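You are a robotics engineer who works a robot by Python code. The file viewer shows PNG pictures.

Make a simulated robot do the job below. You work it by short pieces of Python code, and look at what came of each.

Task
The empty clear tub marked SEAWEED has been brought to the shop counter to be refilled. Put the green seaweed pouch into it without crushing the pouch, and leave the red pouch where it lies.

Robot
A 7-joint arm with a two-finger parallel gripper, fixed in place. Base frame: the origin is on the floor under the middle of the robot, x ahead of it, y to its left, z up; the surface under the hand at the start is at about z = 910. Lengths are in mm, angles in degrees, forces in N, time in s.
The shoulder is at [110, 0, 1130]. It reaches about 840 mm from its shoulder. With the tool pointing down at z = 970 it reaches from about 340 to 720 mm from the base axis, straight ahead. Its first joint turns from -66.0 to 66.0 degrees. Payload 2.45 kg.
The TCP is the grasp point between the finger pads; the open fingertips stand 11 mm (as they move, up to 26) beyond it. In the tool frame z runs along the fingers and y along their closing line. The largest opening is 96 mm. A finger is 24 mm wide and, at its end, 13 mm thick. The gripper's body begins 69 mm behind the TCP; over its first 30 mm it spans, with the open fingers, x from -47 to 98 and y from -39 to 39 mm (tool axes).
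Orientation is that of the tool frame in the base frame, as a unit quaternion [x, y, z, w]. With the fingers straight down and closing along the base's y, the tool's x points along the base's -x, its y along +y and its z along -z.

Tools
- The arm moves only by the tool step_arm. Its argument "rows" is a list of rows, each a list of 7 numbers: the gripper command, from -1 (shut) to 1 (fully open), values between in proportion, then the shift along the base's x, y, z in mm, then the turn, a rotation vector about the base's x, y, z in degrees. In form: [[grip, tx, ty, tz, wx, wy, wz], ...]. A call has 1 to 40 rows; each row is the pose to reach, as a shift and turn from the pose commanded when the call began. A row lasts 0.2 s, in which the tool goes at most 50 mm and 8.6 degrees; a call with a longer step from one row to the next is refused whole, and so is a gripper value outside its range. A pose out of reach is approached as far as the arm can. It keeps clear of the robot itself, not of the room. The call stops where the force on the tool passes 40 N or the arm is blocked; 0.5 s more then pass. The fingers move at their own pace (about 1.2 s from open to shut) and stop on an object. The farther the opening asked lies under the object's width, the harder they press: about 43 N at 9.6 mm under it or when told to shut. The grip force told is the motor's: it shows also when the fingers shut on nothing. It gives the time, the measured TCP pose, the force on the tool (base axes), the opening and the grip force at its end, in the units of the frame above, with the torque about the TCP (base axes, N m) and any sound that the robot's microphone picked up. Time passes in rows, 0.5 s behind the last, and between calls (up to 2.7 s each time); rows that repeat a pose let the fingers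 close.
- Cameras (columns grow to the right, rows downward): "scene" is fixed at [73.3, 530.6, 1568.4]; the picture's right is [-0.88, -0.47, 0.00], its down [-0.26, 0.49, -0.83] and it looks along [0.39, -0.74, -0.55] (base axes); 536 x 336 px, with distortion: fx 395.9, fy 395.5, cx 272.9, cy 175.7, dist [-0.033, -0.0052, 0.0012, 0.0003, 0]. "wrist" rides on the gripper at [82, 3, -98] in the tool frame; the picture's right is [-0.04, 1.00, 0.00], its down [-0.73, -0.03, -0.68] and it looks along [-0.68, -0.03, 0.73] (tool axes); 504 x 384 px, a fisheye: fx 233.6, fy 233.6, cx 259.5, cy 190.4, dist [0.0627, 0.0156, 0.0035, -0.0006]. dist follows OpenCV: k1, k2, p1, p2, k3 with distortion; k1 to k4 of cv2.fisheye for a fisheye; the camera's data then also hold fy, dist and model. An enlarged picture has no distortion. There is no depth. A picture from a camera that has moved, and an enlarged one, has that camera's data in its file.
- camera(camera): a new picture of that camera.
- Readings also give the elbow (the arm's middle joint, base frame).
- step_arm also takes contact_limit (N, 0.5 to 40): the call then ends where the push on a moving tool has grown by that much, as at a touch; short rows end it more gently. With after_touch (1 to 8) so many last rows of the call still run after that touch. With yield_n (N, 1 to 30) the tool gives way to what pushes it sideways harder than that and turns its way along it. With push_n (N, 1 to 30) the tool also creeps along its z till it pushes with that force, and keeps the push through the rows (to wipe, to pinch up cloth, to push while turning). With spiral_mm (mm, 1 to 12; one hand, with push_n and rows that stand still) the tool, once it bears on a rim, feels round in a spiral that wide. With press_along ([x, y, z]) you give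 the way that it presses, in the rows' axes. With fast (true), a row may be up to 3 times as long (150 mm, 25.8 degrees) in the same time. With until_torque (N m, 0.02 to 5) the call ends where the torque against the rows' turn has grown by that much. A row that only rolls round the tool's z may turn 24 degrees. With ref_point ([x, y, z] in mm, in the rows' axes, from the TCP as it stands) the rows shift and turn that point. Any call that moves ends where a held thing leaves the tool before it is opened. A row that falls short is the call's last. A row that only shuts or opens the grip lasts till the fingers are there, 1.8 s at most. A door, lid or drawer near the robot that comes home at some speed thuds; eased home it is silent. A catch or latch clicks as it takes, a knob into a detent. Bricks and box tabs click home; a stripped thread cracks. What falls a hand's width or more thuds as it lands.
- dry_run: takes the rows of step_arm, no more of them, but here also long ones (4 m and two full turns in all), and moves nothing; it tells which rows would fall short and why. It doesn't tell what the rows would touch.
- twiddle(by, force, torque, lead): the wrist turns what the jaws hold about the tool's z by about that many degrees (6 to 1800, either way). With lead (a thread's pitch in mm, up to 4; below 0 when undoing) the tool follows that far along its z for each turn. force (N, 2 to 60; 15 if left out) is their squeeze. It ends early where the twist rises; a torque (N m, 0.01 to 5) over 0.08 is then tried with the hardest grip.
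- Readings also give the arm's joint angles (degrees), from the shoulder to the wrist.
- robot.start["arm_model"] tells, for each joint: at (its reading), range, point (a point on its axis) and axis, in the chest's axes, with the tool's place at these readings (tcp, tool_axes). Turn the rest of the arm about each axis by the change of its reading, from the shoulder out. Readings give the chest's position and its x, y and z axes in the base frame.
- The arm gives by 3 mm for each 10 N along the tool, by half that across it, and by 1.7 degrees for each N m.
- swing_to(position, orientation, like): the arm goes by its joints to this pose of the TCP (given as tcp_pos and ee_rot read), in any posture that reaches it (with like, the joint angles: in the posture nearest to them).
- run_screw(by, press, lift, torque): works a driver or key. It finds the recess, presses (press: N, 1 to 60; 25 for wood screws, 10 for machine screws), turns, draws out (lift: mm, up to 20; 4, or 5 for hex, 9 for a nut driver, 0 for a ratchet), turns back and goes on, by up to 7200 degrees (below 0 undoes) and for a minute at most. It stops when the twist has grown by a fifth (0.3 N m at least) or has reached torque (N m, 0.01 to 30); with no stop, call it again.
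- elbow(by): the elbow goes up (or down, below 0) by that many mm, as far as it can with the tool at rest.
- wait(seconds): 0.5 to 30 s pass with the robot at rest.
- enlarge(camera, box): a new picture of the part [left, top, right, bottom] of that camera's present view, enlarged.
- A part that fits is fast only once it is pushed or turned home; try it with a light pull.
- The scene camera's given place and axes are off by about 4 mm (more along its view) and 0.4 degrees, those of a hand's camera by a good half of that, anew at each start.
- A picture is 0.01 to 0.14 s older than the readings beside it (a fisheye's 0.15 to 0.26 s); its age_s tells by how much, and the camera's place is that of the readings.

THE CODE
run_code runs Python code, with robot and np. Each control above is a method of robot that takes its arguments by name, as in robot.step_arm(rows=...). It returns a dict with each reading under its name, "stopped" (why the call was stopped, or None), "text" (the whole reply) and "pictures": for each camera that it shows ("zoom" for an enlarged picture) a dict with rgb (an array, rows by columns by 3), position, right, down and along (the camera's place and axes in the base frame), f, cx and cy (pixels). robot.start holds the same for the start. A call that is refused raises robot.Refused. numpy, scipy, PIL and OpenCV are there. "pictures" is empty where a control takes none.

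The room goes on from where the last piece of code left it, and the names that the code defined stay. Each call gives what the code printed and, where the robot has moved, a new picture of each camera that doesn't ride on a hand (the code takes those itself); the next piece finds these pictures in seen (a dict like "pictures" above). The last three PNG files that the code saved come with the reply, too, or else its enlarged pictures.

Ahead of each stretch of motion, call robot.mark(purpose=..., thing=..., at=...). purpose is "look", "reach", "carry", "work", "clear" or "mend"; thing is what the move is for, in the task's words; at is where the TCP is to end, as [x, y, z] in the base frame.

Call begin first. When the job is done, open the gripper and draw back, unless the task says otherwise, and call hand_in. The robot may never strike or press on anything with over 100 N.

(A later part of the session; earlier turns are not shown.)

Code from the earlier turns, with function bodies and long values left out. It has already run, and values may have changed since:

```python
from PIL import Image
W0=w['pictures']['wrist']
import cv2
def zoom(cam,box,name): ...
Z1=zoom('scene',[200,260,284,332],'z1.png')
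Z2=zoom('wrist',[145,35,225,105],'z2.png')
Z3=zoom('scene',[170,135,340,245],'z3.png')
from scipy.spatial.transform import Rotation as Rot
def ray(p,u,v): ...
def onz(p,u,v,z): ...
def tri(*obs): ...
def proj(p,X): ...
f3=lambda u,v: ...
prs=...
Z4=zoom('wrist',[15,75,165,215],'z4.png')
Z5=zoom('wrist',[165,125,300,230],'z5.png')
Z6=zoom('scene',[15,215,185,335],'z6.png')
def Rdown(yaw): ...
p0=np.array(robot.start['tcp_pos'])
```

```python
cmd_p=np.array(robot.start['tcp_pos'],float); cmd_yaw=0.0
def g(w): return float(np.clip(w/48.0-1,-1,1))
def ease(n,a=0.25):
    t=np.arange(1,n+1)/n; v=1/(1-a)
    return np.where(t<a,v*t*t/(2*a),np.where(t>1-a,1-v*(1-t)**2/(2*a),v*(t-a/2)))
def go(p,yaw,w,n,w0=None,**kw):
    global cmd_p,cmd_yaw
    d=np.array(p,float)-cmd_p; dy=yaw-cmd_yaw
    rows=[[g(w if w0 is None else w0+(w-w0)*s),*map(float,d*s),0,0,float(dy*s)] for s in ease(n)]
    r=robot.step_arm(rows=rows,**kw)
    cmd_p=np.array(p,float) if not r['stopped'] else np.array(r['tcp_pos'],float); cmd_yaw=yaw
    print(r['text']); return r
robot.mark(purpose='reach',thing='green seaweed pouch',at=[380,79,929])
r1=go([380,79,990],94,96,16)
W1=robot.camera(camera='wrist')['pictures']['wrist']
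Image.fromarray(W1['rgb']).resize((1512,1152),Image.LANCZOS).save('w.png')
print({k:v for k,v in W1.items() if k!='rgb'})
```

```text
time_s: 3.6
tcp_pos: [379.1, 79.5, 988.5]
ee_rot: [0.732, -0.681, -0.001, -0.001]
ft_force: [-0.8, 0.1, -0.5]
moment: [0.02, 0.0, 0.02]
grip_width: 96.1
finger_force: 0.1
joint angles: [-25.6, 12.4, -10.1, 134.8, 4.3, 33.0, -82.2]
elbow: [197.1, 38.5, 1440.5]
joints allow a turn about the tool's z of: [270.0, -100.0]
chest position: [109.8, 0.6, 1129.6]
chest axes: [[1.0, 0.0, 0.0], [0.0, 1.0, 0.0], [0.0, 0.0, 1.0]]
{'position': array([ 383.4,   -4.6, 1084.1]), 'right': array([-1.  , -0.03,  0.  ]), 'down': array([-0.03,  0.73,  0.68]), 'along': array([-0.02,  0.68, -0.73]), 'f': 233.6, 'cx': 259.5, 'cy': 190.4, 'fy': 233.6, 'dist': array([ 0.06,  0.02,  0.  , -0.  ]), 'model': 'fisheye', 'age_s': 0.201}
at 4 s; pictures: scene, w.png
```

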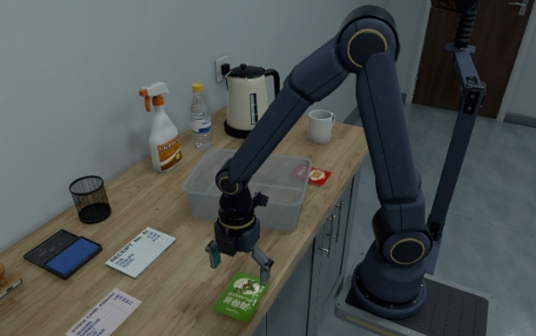

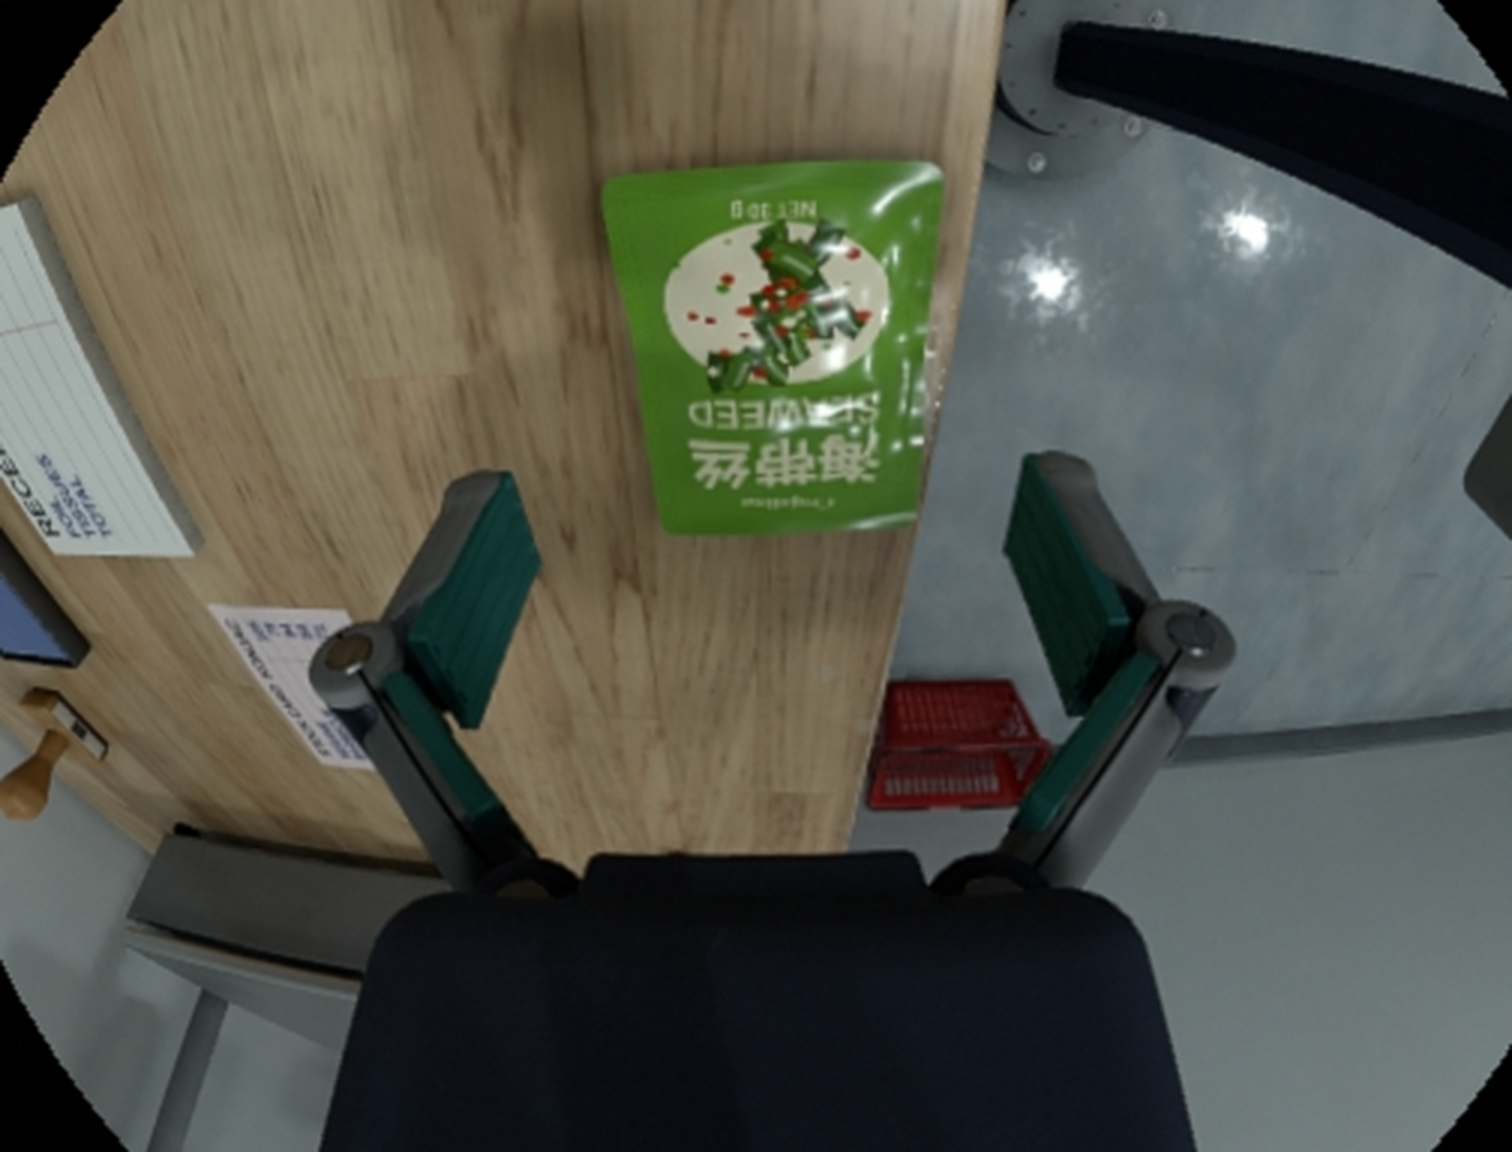

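```python
def zoom3(cam,box,name):
    p=robot.enlarge(camera=cam,box=box)['pictures']['zoom']
    im=Image.fromarray(p['rgb']); im.resize((im.width*3,im.height*3),Image.LANCZOS).save(name); return p
Z7=zoom3('wrist',[190,45,330,185],'z7b.png')
Z8=zoom3('wrist',[10,110,170,270],'z8b.png')
Z9=zoom3('scene',[190,225,300,330],'z9b.png')
```

```text
at 4 s; pictures: z7b.png, z8b.png, z9b.png
```

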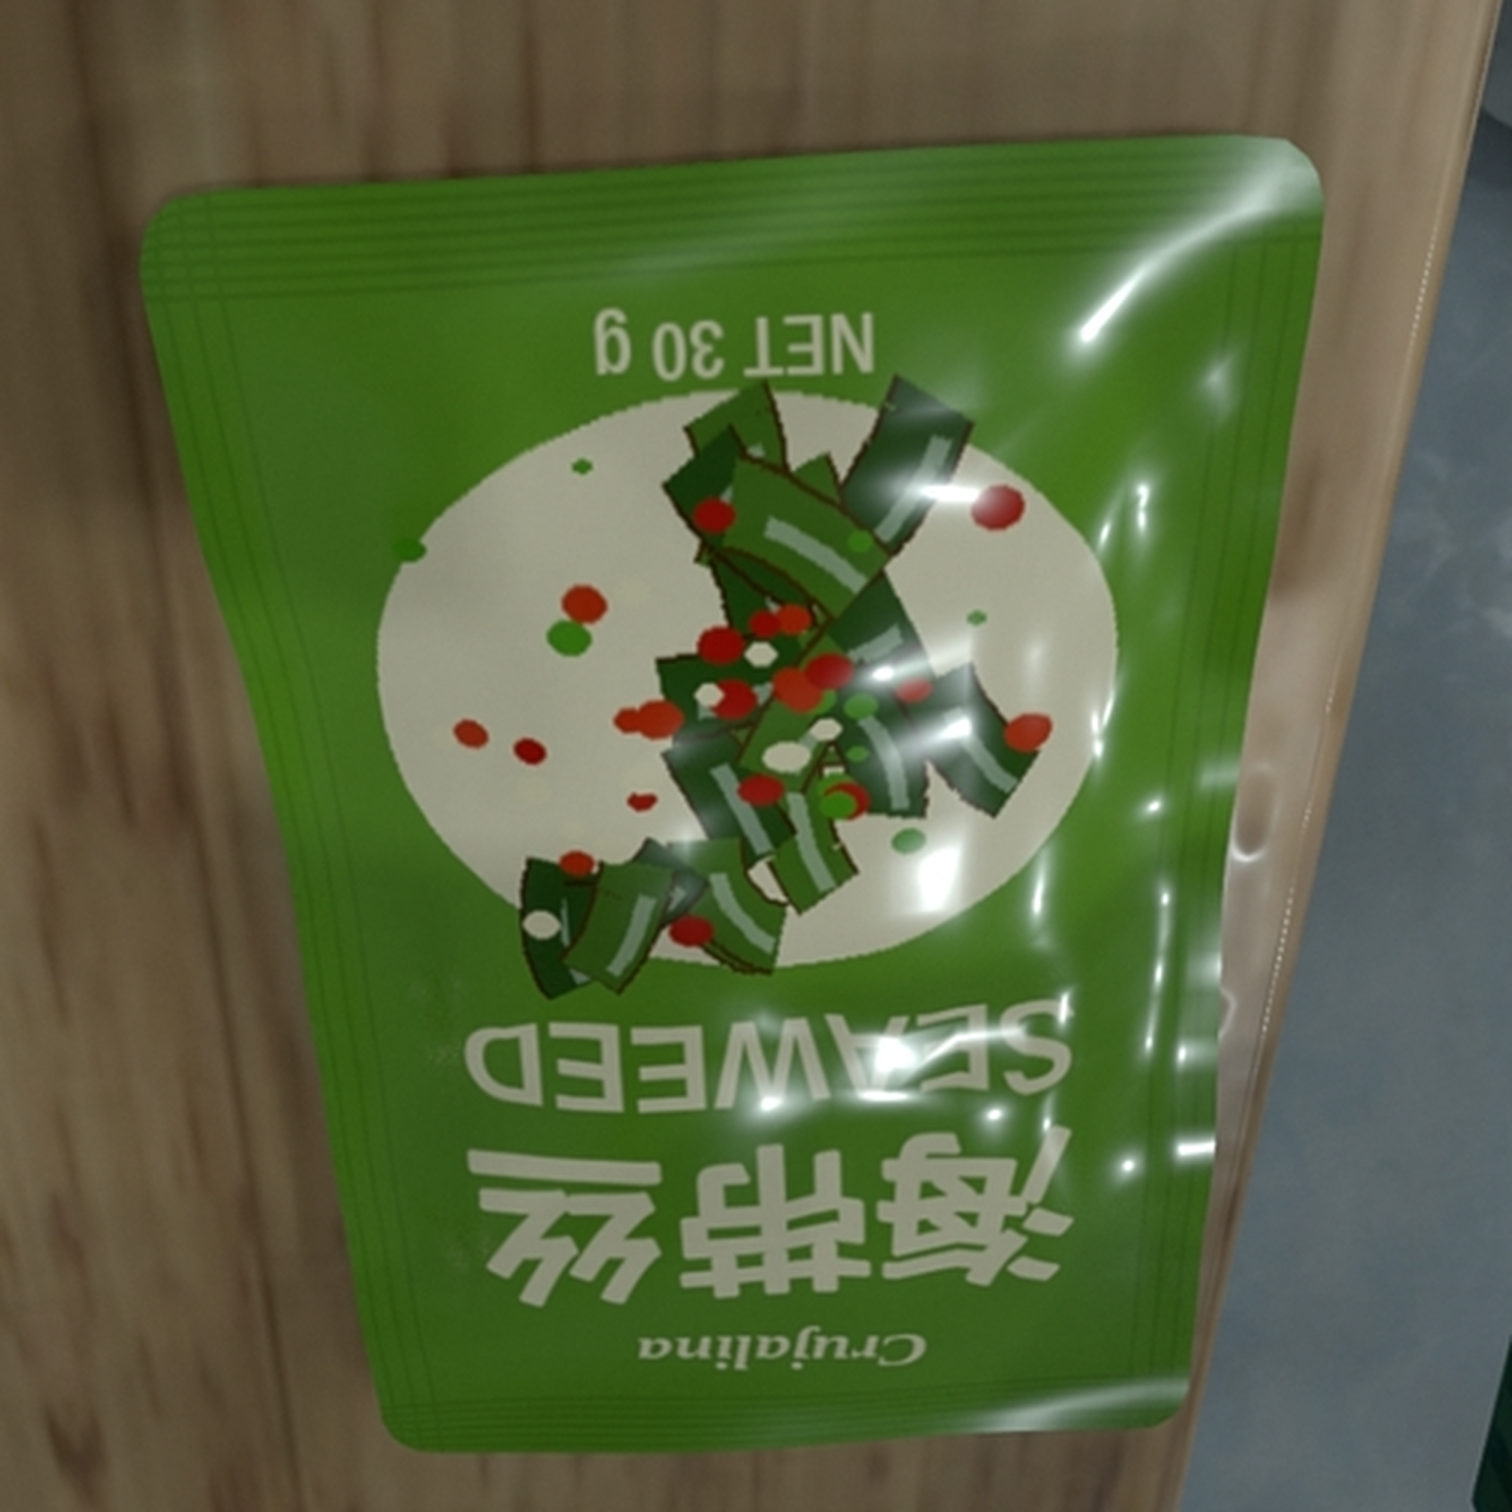

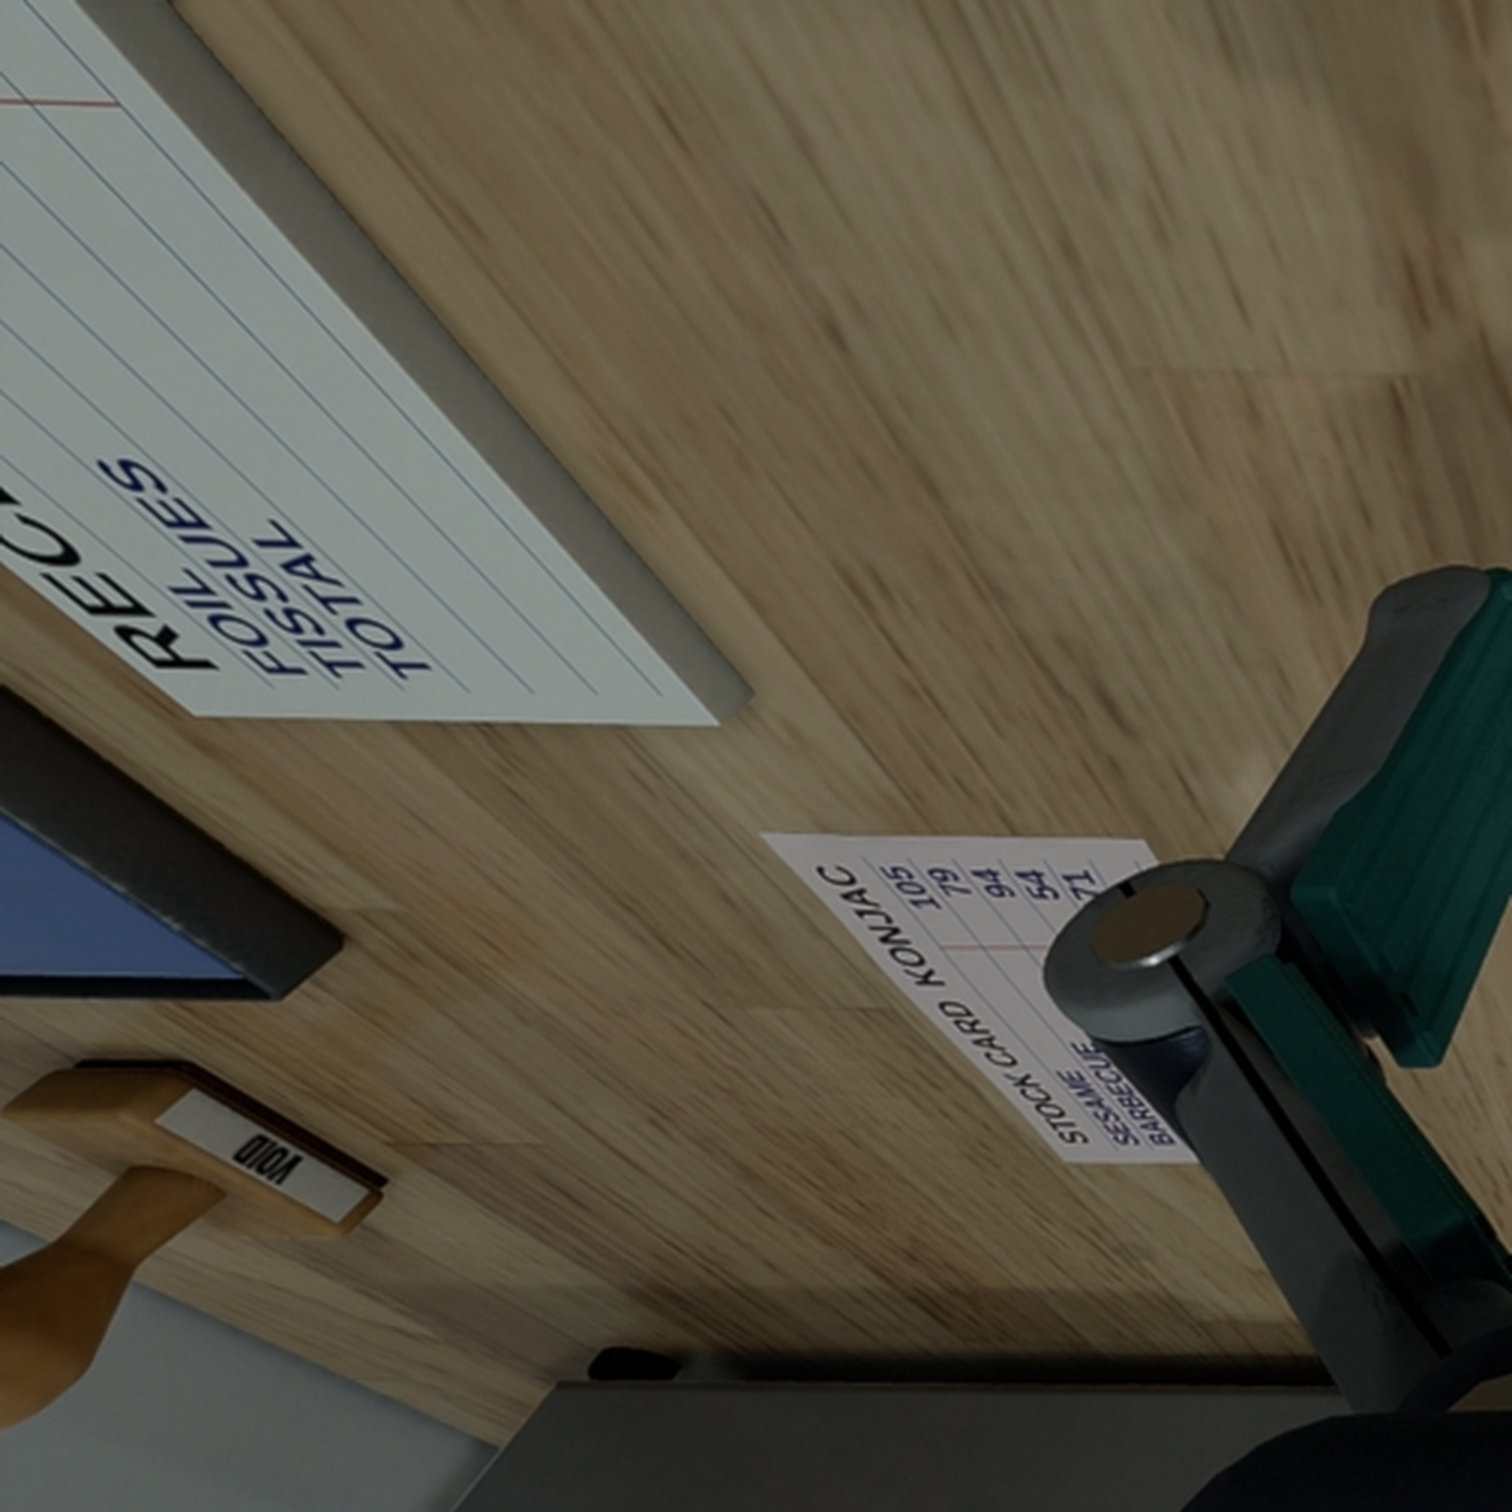

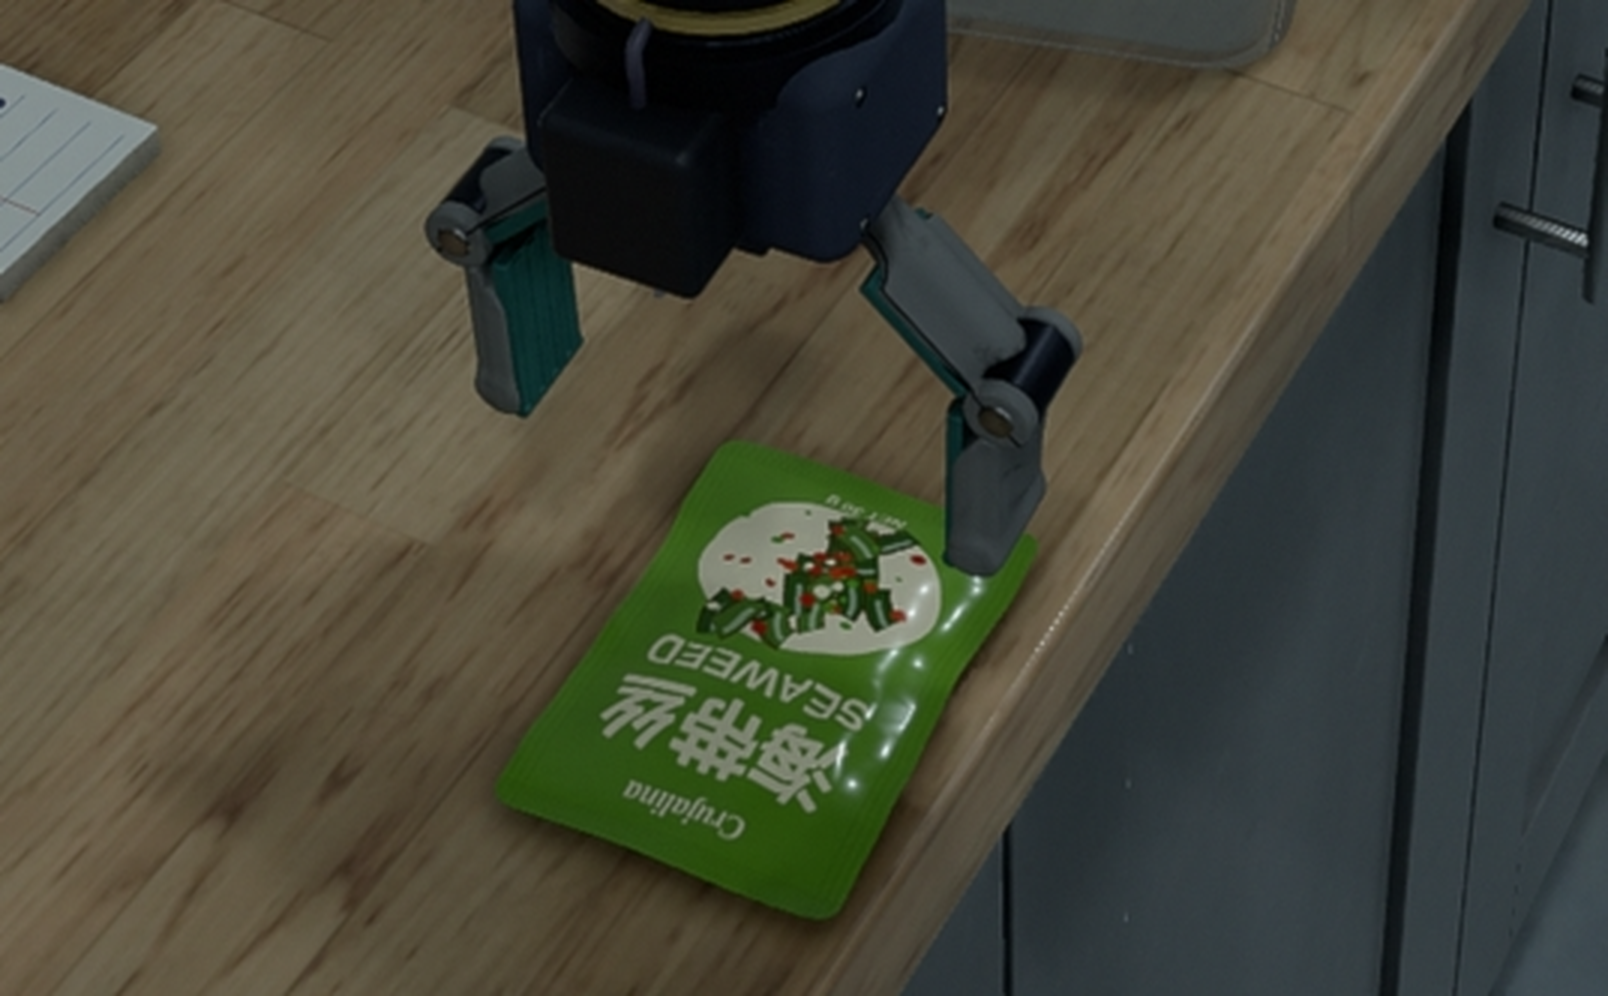

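```python
from scipy.optimize import least_squares
z7={'red1':(997,507),'red2':(1028,732),'g':(908,841),'w':(786,757),'r3':(642,801),'r4':(471,734),'r5':(529,751),'r6':(691,931),'w2':(541,924),'r7':(584,604),'g2':(582,466),'C':(908,1349),'a':(653,1350),'S':(1038,1048),'D':(502,1066)}
obs={k:[('s',Z1,prs[k][0]),('w0',Z2,prs[k][1]),('w1',Z7,z7[k])] for k in z7}
obs['card1']=[('s',Z6,(940,596)),('w0',Z5,(887,604)),('w1',Z8,(759,832))]
obs['card2']=[('s',Z6,(1162,707)),('w0',Z5,(857,333)),('w1',Z8,(1145,840))]
obs['card3']=[('s',Z6,(521,981)),('w0',Z5,(1394,588)),('w1',Z8,(1064,1162))]
obs['pad1']=[('s',Z6,(1104,509)),('w0',Z5,(726,549)),('w1',Z8,(720,724))]
obs['pad2']=[('s',Z6,(858,394)),('w0',Z5,(769,831)),('w1',Z8,(192,714))]
obs['wood1']=[('s',Z1,(90,218)),('w1',Z8,(1130,368))]
obs['wood2']=[('s',Z1,(305,316)),('w1',Z8,(1425,376))]
obs['c1']=[('s',Z1,(735,154)),('w0',Z2,(555,1243)),('w1',Z7,(122,194))]
obs['c2']=[('s',Z1,(1195,303)),('w0',Z2,(289,577)),('w1',Z7,(1333,132))]
obs['c3']=[('s',Z1,(887,866)),('w0',Z2,(1144,458)),('w1',Z7,(1186,1425))]
obs['c4']=[('s',Z1,(387,681)),('w0',Z2,(1308,1148)),('w1',Z7,(390,1453))]
keys=list(obs)
def corr(p,x):
    A=np.array([p['right'],p['down'],p['along']]).T
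    B=A@Rot.from_rotvec(np.radians(x[3:6])).as_matrix()
    q=dict(p); q['position']=p['position']+A@x[:3]; q['right'],q['down'],q['along']=B.T; return q
def pj(p,X):
    v=X-p['position']; z=v@p['along']; return np.array([p['cx']+p['f']*(v@p['right'])/z,p['cy']+p['f']*(v@p['down'])/z])
R1=Rot.from_quat(r1['ee_rot']); P1=np.array(r1['tcp_pos'])
def camx(x,t): return x[:6] if t=='s' else (x[6:12]+x[12:18] if t=='w0' else x[6:12])
# fingertip corners as anchors (tool frame)
anch=[('s',Z9,f3(527,416),[-11,-48,11]),('s',Z9,f3(582,343),[11,-48,11]),('s',Z9,f3(943,556),[-11,48,11])]
anchw=[(f3(511,473),[11,-48,11]),(f3(541,564),[-11,-48,11]),(f3(1024,455),[11,48,11]),(f3(1004,549),[-11,48,11])]
def res(x):
    out=list(x[:3]/[4,4,6])+list(x[3:6]/.4)+list(x[6:9]/[2.2,2.2,3])+list(x[9:12]/.25)+list(x[12:15]/1)+list(x[15:18]/.15)
    for i,k in enumerate(keys):
        X=x[19+3*i:22+3*i]
        for t,p,uv in obs[k]:
            sg=2.5 if k.startswith('wood') or k in('C','a','S','D','c1','c2','c3','c4') else 0.6
            out+=list((pj(corr(p,camx(x,t)),X)-f3(*uv))/sg)
        if k.startswith(('card','wood')): out.append((X[2]-x[18])/.4)
    for t,p,uv,T in anch: out+=list((pj(corr(p,x[:6]),P1+R1.apply(T))-uv)/2)
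    for uv,T in anchw: out+=list((proj(corr(W1,x[6:12]),P1+R1.apply(T))-uv)/1.5)
    return np.array(out)
x0=np.r_[np.zeros(18),910,np.concatenate([tri(*[(p,*f3(*uv)) for t,p,uv in obs[k]])[0] for k in keys])]
sol=least_squares(res,x0); X=sol.x
print(sol.cost,len(sol.fun),X[:19],sol.fun[-14:])
for i,k in enumerate(keys): print(k,X[19+3*i:22+3*i])
Z7c=corr(Z7,X[6:12])
for z in (915,918):
  print(z)
  for uv in [(142,270),(205,560),(250,700),(290,860),(320,1060),(350,1260),(380,1400),(1323,210),(1275,520),(1240,720),(1222,900),(1216,1100),(1200,1300)]:
    q=onz(Z7c,*f3(*uv),z); print(uv,q,R1.inv().apply(q-P1))
```

```text
16.319006782140985 189 [  2.42   4.13   0.22   0.08   0.31   0.03   3.52   1.16   0.66   0.11
   0.01   0.06   0.31  -0.88   0.01   0.22   0.23  -0.23 907.79] [ 0.58 -0.39  0.1   0.16 -0.05  0.06  1.04  0.71  0.64 -0.52 -0.55  0.94
 -0.3  -0.2 ]
red1 [360.48  46.41 919.53]
red2 [356.35  62.26 919.75]
g [364.86  70.81 920.58]
w [374.66  64.62 920.22]
r3 [385.6   68.23 920.7 ]
r4 [398.76  64.44 918.28]
r5 [394.21  64.91 920.  ]
r6 [381.73  79.39 919.72]
w2 [393.76  79.05 919.95]
r7 [389.81  54.03 919.58]
g2 [389.91  45.07 918.2 ]
C [360.5  123.78 916.05]
a [384.95 125.23 915.38]
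S [352.16  89.32 919.01]
D [397.55  92.81 918.49]
card1 [625.34 187.97 907.75]
card2 [549.31 187.66 907.81]
card3 [625.01 314.86 907.84]
pad1 [602.45 150.96 916.28]
pad2 [692.09 151.24 916.6 ]
wood1 [507.37  85.39 907.8 ]
wood2 [464.83  85.65 907.77]
c1 [420.98  30.55 912.99]
c2 [340.35  24.07 914.28]
c3 [331.5  133.76 914.2 ]
c4 [411.4  140.07 914.  ]
915
(142, 270) [419.83  34.58 915.  ] [ 47.95 -37.38  73.37]
(205, 560) [418.1   53.43 915.  ] [ 29.02 -37.01  73.42]
(250, 700) [416.02  63.71 915.  ] [ 18.62 -35.68  73.45]
(290, 860) [414.34  76.63 915.  ] [  5.61 -34.94  73.49]
(320, 1060) [413.72  94.86 915.  ] [-12.62 -35.63  73.54]
(350, 1260) [413.01 115.83 915.  ] [-33.58 -36.43  73.6 ]
(380, 1400) [411.55 132.45 915.  ] [-50.26 -36.18  73.65]
(1323, 210) [340.16  28.34 915.  ] [48.42 42.54 73.36]
(1275, 520) [339.51  47.99 915.  ] [28.78 41.77 73.41]
(1240, 720) [339.34  62.69 915.  ] [14.11 40.88 73.46]
(1222, 900) [338.06  77.53 915.  ] [-0.79 41.08 73.5 ]
(1216, 1100) [335.21  96.21 915.  ] [-19.62  42.58  73.55]
(1200, 1300) [332.87 117.75 915.  ] [-41.27  43.36  73.61]
918
(142, 270) [419.13  33.91 918.  ] [ 48.56 -36.63  70.37]
(205, 560) [417.42  52.42 918.  ] [ 29.97 -36.26  70.42]
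(250, 700) [415.38  62.52 918.  ] [ 19.75 -34.95  70.45]
(290, 860) [413.73  75.21 918.  ] [  6.97 -34.23  70.48]
(320, 1060) [413.12  93.12 918.  ] [-10.94 -34.91  70.53]
(350, 1260) [412.42 113.72 918.  ] [-31.53 -35.69  70.59]
(380, 1400) [410.99 130.04 918.  ] [-47.91 -35.44  70.64]
(1323, 210) [340.86  27.78 918.  ] [49.03 41.88 70.36]
(1275, 520) [340.23  47.08 918.  ] [29.74 41.12 70.41]
(1240, 720) [340.06  61.51 918.  ] [15.32 40.24 70.45]
(1222, 900) [338.8  76.1 918. ] [ 0.68 40.45 70.49]
(1216, 1100) [336.    94.44 918.  ] [-17.81  41.92  70.55]
(1200, 1300) [333.7 115.6 918. ] [-39.08  42.68  70.61]
at 4 s; pictures: none, as the robot has not moved
```

```python
robot.mark(purpose='reach',thing='green seaweed pouch',at=[376.3,79,927.5])
r2=go([376.9,78.7,928.5],94.5,88,7,w0=96)
W2=robot.camera(camera='wrist')['pictures']['wrist']
Image.fromarray(W2['rgb']).resize((1512,1152),Image.LANCZOS).save('w.png')
Z10=zoom3('wrist',[150,80,370,260],'z10b.png')
Z11=zoom3('scene',[195,255,295,330],'z11b.png')
```

```text
time_s: 5.6
tcp_pos: [375.0, 79.0, 927.6]
ee_rot: [0.732, -0.681, -0.001, 0.0]
ft_force: [0.6, 0.9, -0.6]
moment: [0.01, 0.0, 0.03]
grip_width: 87.8
finger_force: 0.1
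joint angles: [-22.4, 23.3, -6.6, 137.4, 8.0, 19.7, -85.4]
elbow: [253.3, 54.4, 1414.7]
joints allow a turn about the tool's z of: [300.0, -160.0]
chest position: [109.8, 0.6, 1129.6]
chest axes: [[1.0, 0.0, 0.0], [0.0, 1.0, 0.0], [0.0, 0.0, 1.0]]
at 6 s; pictures: scene, w.png, z10b.png, z11b.png
```

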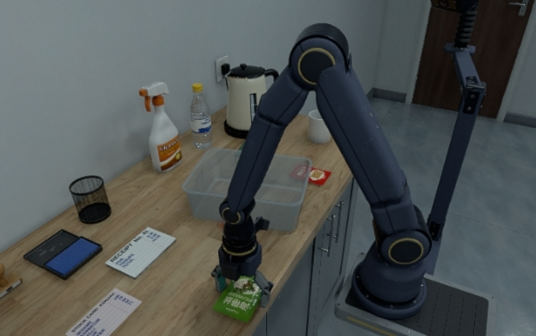

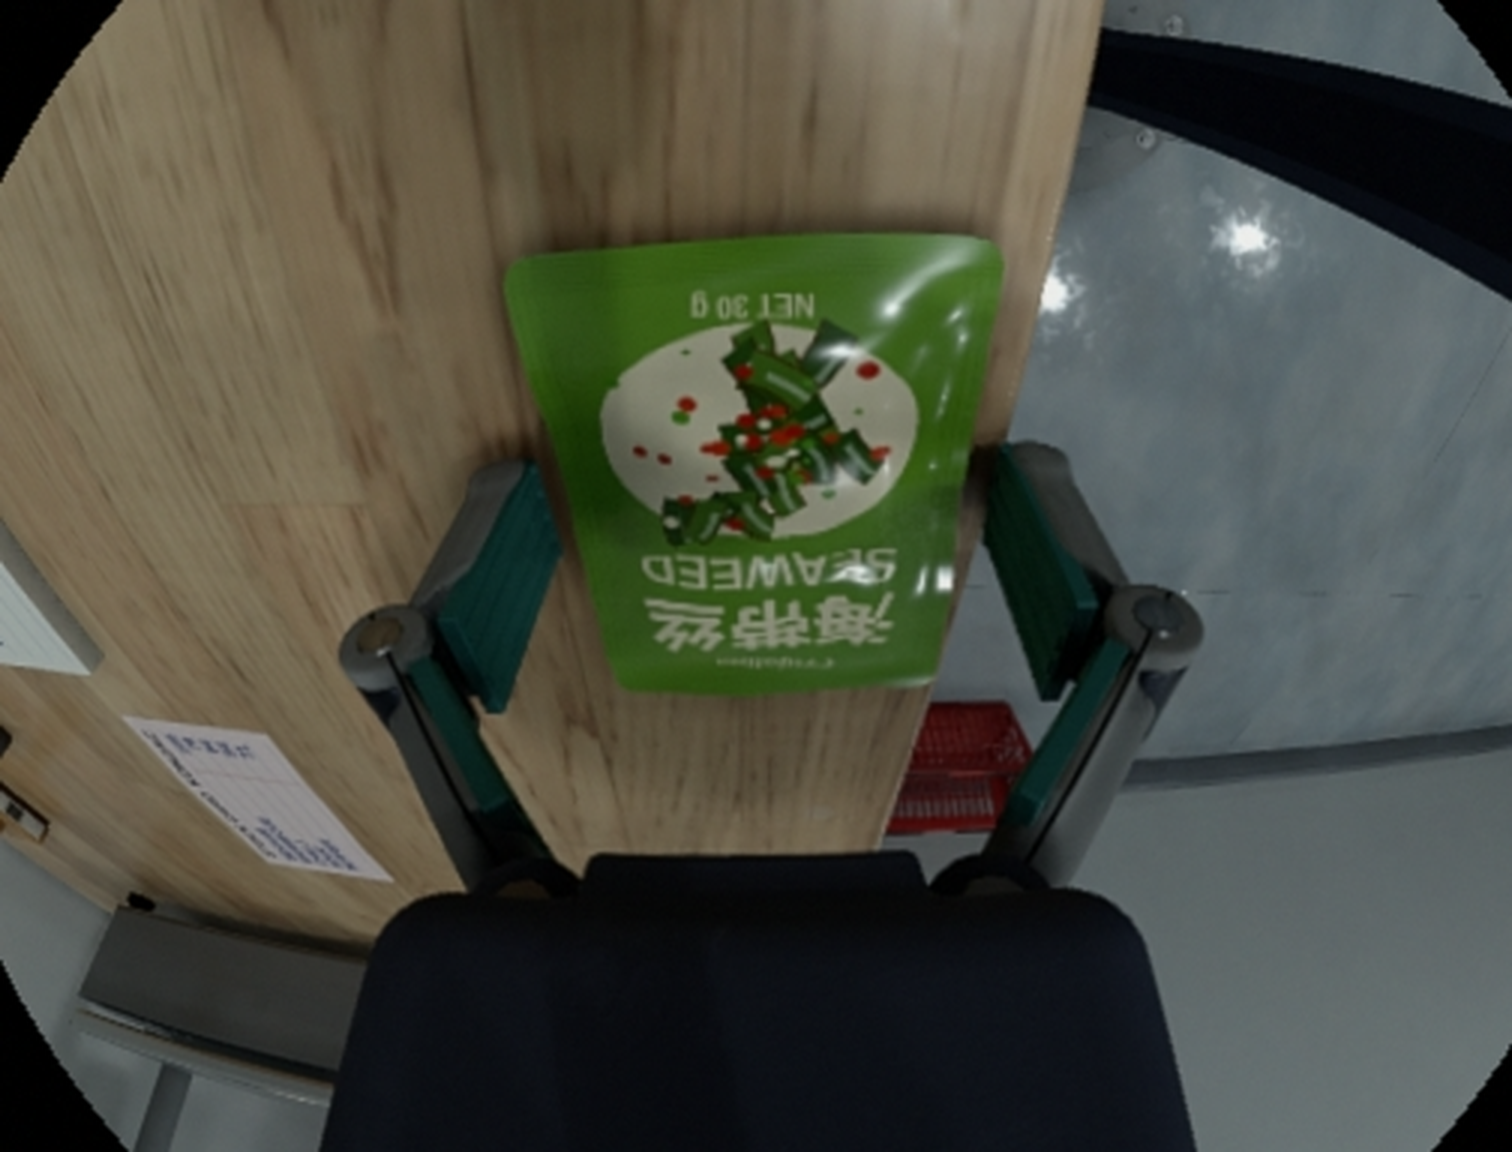

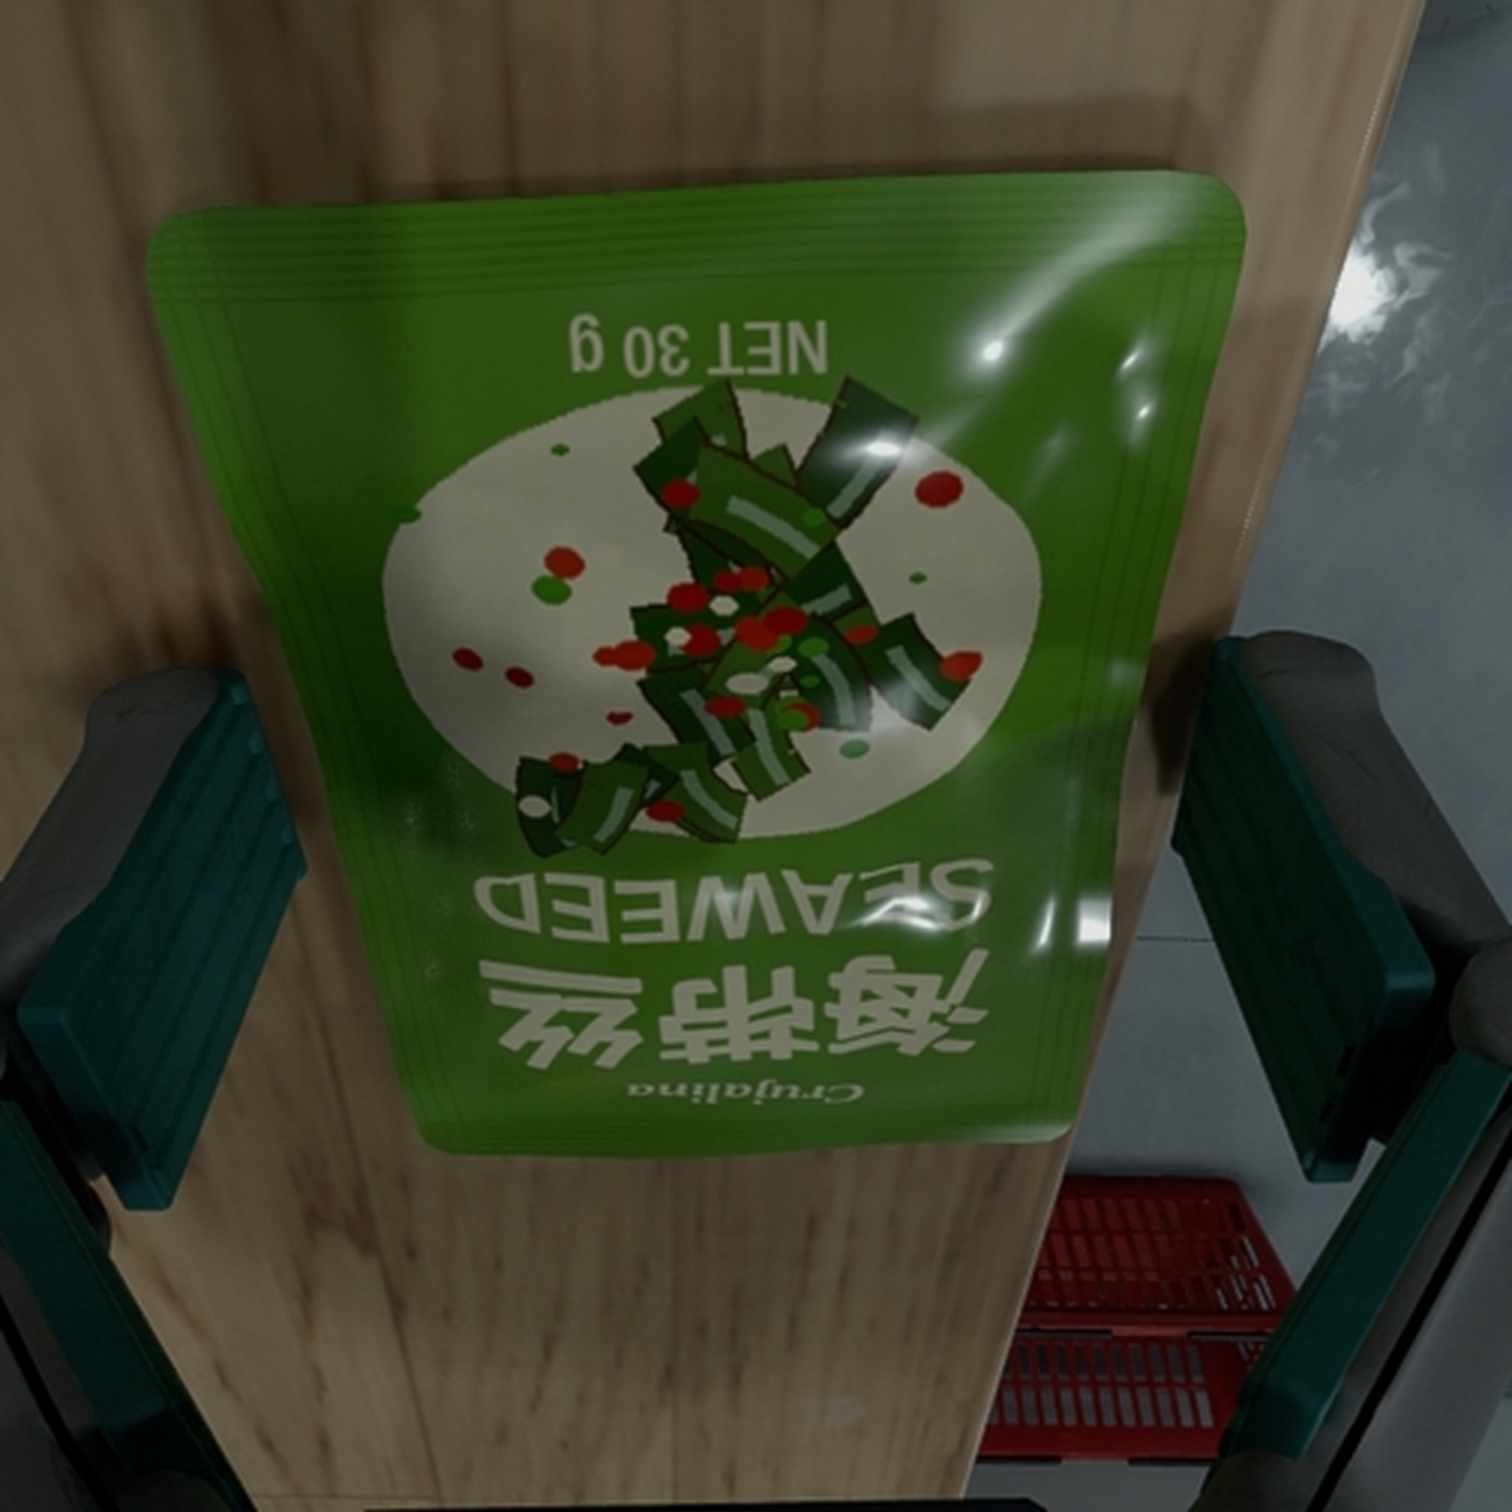

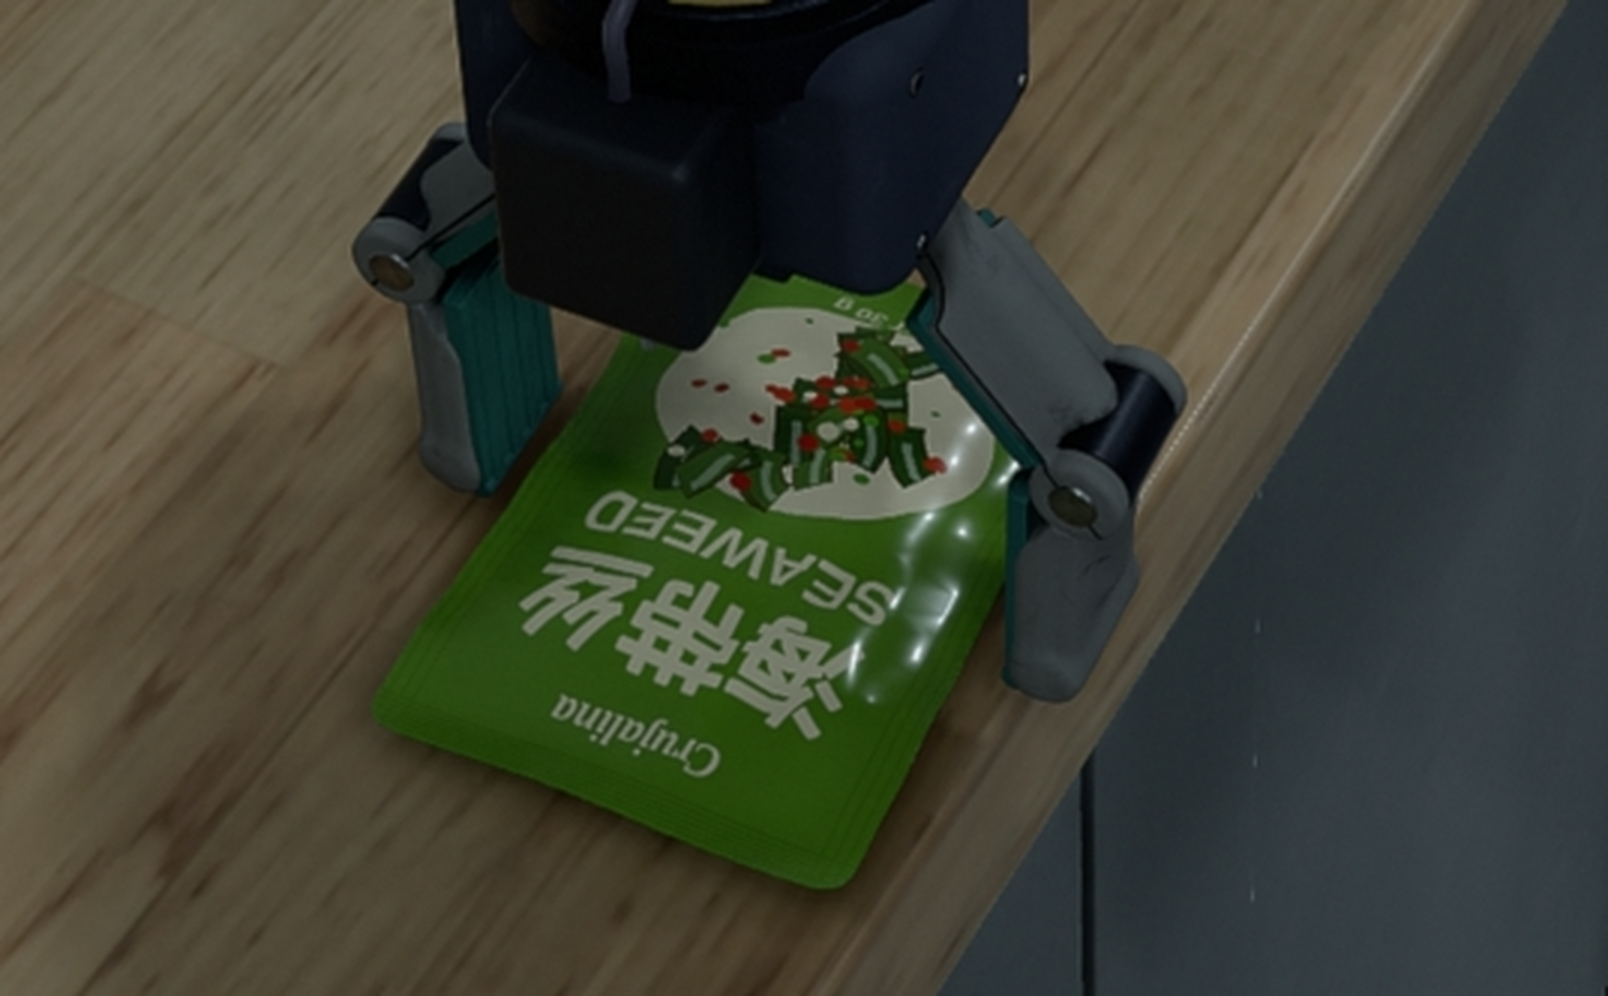

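```python
R2=Rot.from_quat(r2['ee_rot']); P2=np.array(r2['tcp_pos'])
def tool_on_x(p,R,P,uv,xt):
    o,d=ray(corr(p,X[6:12]),*f3(*uv)); o=R.inv().apply(o-P); d=R.inv().apply(d); return o+d*(xt-o[0])/d[0]
for uv in [(346,653),(1191,634)]: print(tool_on_x(W1,R1,P1,uv,14))
for uv in [(377,637),(1157,617)]: print(tool_on_x(W2,R2,P2,uv,14))
for uv,xt in [((511,473),11),((541,564),-11),((1024,455),11),((1004,549),-11)]: print('open',tool_on_x(W1,R1,P1,uv,xt))
for uv,xt in [((243,674),11),((308,868),-11),((1214,644),11),((1172,842),-11)]: print('now',tool_on_x(Z10,R2,P2,uv,xt))
z10={'red1':(939,489),'red2':(961,665),'g':(854,749),'w':(746,683),'r3':(619,718),'r4':(468,659),'r5':(519,677),'r6':(665,811),'w2':(534,805),'r7':(564,563),'g2':(560,450)}
Z10c=corr(Z10,X[6:12]); Z1c=corr(Z1,X[:6]); Z11c=corr(Z11,X[:6])
for k in z10: print(k,tri((Z10c,*f3(*z10[k])),(Z7c,*f3(*z7[k])))[0],tri((Z10c,*f3(*z10[k])),(Z1c,*f3(*prs[k][0]))))
for a,b in [((243,674),(562,394)),((308,868),(490,494)),((1172,842),(1003,680))]: print('tip',tri((Z10c,*f3(*a)),(Z11c,*f3(*b))))
Z3c=corr(Z3,X[:6])
print([onz(Z3c,*f3(*a),908) for a in [(235,752),(1165,884),(1250,505),(455,390)]])
for z in (995,1000,1005,1010):
    q=np.array([onz(Z3c,*f3(*a),z) for a in [(122,492),(1228,642),(1335,206),(395,105)]]); print(z,q,q.mean(0))
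```

```text
[ 14.   -60.98 -36.42]
[ 14.    60.21 -36.81]
[ 14.   -54.66 -36.32]
[ 14.    54.67 -36.51]
open [ 11.   -49.35  12.22]
open [-11.   -48.45  10.28]
open [11.   48.91 12.42]
open [-11.    48.24  10.69]
now [ 11.   -43.16  11.12]
now [-11.   -42.45   9.65]
now [11.   43.88 10.62]
now [-11.    43.49   9.56]
red1 [362.26  40.42 938.99] (array([359.21,  48.5 , 922.33]), [np.float64(0.2), np.float64(0.2)])
red2 [358.26  55.83 935.7 ] (array([355.24,  64.28, 922.44]), [np.float64(0.0), np.float64(0.0)])
g [365.61  64.3  934.88] (array([363.66,  72.71, 923.29]), [np.float64(0.1), np.float64(0.1)])
w [374.39  59.01 933.87] (array([373.46,  66.45, 922.75]), [np.float64(0.0), np.float64(0.0)])
r3 [384.36  62.99 933.06] (array([384.34,  70.05, 923.26]), [np.float64(0.1), np.float64(0.1)])
r4 [396.67  60.59 928.63] (array([397.47,  66.15, 920.67]), [np.float64(0.0), np.float64(0.0)])
r5 [392.35  60.63 931.04] (array([392.93,  66.66, 922.48]), [np.float64(0.0), np.float64(0.0)])
r6 [380.81  73.52 931.56] (array([380.53,  81.08, 922.3 ]), [np.float64(0.0), np.float64(0.0)])
w2 [392.08  74.08 930.32] (array([392.65,  80.73, 922.35]), [np.float64(0.0), np.float64(0.0)])
r7 [388.17  50.   932.06] (array([388.5 ,  55.9 , 922.05]), [np.float64(0.0), np.float64(0.0)])
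g2 [388.12  41.6  931.39] (array([388.5 ,  46.96, 920.75]), [np.float64(0.1), np.float64(0.1)])
tip (array([419.69,  73.06, 913.4 ]), [np.float64(0.3), np.float64(0.3)])
tip (array([417.75,  96.  , 914.53]), [np.float64(0.1), np.float64(0.1)])
tip (array([329.31,  89.51, 914.81]), [np.float64(0.1), np.float64(0.1)])
[array([623.45, -74.7 , 908.  ]), array([ 363.53, -148.26,  908.  ]), array([ 415.27, -322.4 ,  908.  ]), array([ 674.2 , -259.14,  908.  ])]
995 [[ 646.31  -69.78  995.  ]
 [ 349.84 -150.74  995.  ]
 [ 410.99 -367.98  995.  ]
 [ 706.68 -283.78  995.  ]] [ 528.45 -218.07  995.  ]
1000 [[ 641.25  -64.51 1000.  ]
 [ 347.39 -144.76 1000.  ]
 [ 408.   -360.09 1000.  ]
 [ 701.09 -276.63 1000.  ]] [ 524.43 -211.49 1000.  ]
1005 [[ 636.2   -59.23 1005.  ]
 [ 344.93 -138.77 1005.  ]
 [ 405.01 -352.19 1005.  ]
 [ 695.51 -269.47 1005.  ]] [ 520.41 -204.92 1005.  ]
1010 [[ 631.14  -53.96 1010.  ]
 [ 342.48 -132.79 1010.  ]
 [ 402.02 -344.3  1010.  ]
 [ 689.92 -262.32 1010.  ]] [ 516.39 -198.34 1010.  ]
at 6 s; pictures: none, as the robot has not moved
```

```python
R0=Rot.from_quat(robot.start['ee_rot'])
for p,R,P in [(W0,R0,p0),(W1,R1,P1),(Z7,R1,P1),(W2,R2,P2),(Z10,R2,P2)]:
    print(p['position'],R.inv().apply(p['position']-P),R.inv().apply(p['along'])*100,R.inv().apply(p['right'])*100)
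c=robot.camera(camera='wrist'); print(c['text'], c.keys())
```

```text
[ 264.2  242.8 1417.3] [ 82.7   3.  -97.8] [-67.79  -2.78  73.47] [-4.01 99.92  0.09]
[ 383.4   -4.6 1084.1] [ 83.92   1.76 -95.84] [-67.79  -2.51  73.47] [-3.75 99.93 -0.03]
[ 383.4   -4.6 1084.1] [ 83.92   1.76 -95.84] [-67.79  -2.51  73.47] [-3.75 99.93 -0.03]
[ 379.2   -2.7 1024.5] [ 81.65   1.83 -97.02] [-67.73  -2.4   73.53] [-3.74 99.93 -0.19]
[ 379.2   -2.7 1024.5] [ 81.65   1.83 -97.02] [-67.73  -2.4   73.53] [-3.74 99.93 -0.19]
taken dict_keys(['stopped', 'text', 'taken', 'pictures'])
at 6 s; pictures: none, as the robot has not moved
```

```python
def toolcam(p):
    q=dict(p); q['position']=np.array([82,3,-98.])
    for k in ('right','down','along'): q[k]=R0.inv().apply(W0[k])
    return corr(q,X[6:12])
def tx(p,uv,xt):
    o,d=ray(toolcam(p),*f3(*uv)); return o+d*(xt-o[0])/d[0]
for uv in [(346,653),(1191,634)]: print(tx(W1,uv,14))
for uv in [(377,637),(1157,617)]: print(tx(W2,uv,14))
for uv,xt in [((511,473),11),((541,564),-11),((1024,455),11),((1004,549),-11)]: print('open',tx(W1,uv,xt))
for uv,xt in [((243,674),11),((308,868),-11),((1214,644),11),((1172,842),-11)]: print('now',tx(Z10,uv,xt))
# camera place now, against the pouch's printed points
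Pk={k:X[19+3*i:22+3*i] for i,k in enumerate(keys)}
def rr(x):
    q=corr(Z10c,np.r_[0,0,0,x[3:]]); q['position']=Z10c['position']+x[:3]
    return np.r_[np.concatenate([pj(q,Pk[k])-f3(*z10[k]) for k in z10]),x[3:]/.2]
s2=least_squares(rr,np.zeros(6)); print(s2.x,s2.cost)
print('tcp from camera',Z10['position']+s2.x[:3]-R2.apply([82,3,-98]),'counter',X[18])
```

```text
[ 14.   -58.28 -40.2 ]
[ 14.    59.53 -40.7 ]
[ 14.   -54.25 -37.1 ]
[ 14.    55.61 -37.25]
open [ 11.   -47.05   7.26]
open [-11.   -46.55   6.  ]
open [11.   48.57  7.2 ]
open [-11.    48.16   6.25]
now [ 11.   -42.74  10.55]
now [-11.   -42.03   8.92]
now [11.   44.64  9.94]
now [-11.    44.18   8.8 ]
[ 1.34 -2.17 -2.21 -0.02  0.08 -0.21] 2.0530079290552172
tcp from camera [377.48  77.27 924.41] counter 907.7944566374827
at 6 s; pictures: none, as the robot has not moved
```

```python
robot.mark(purpose='reach',thing='green seaweed pouch',at=[376.3,79,928.5])
for wcmd,dz in [(79,1.0),(75.9,0.3)]:
    r=robot.step_arm(rows=[[g(wcmd),0,0,dz,0,0,0]]*2); cmd_p=cmd_p+[0,0,dz]
    print(wcmd,r['stopped'],r['tcp_pos'],r['ft_force'],r['moment'],r['grip_width'],r['finger_force'])
    if r['finger_force']>1.5 or r['stopped']: break
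Z12=zoom3('wrist',[150,80,370,260],'z10b.png')
Z13=zoom3('scene',[195,255,295,330],'z11b.png')
```

```text
79 None [376.5, 80.1, 930.0] [-1.0, -0.4, -1.1] [0.01, 0.03, -0.04] 78.9 0.1
75.9 None [376.5, 80.1, 930.0] [-0.4, 0.1, -0.1] [0.01, 0.0, -0.01] 76.2 0.6
at 7 s; pictures: scene, z10b.png, z11b.png
```

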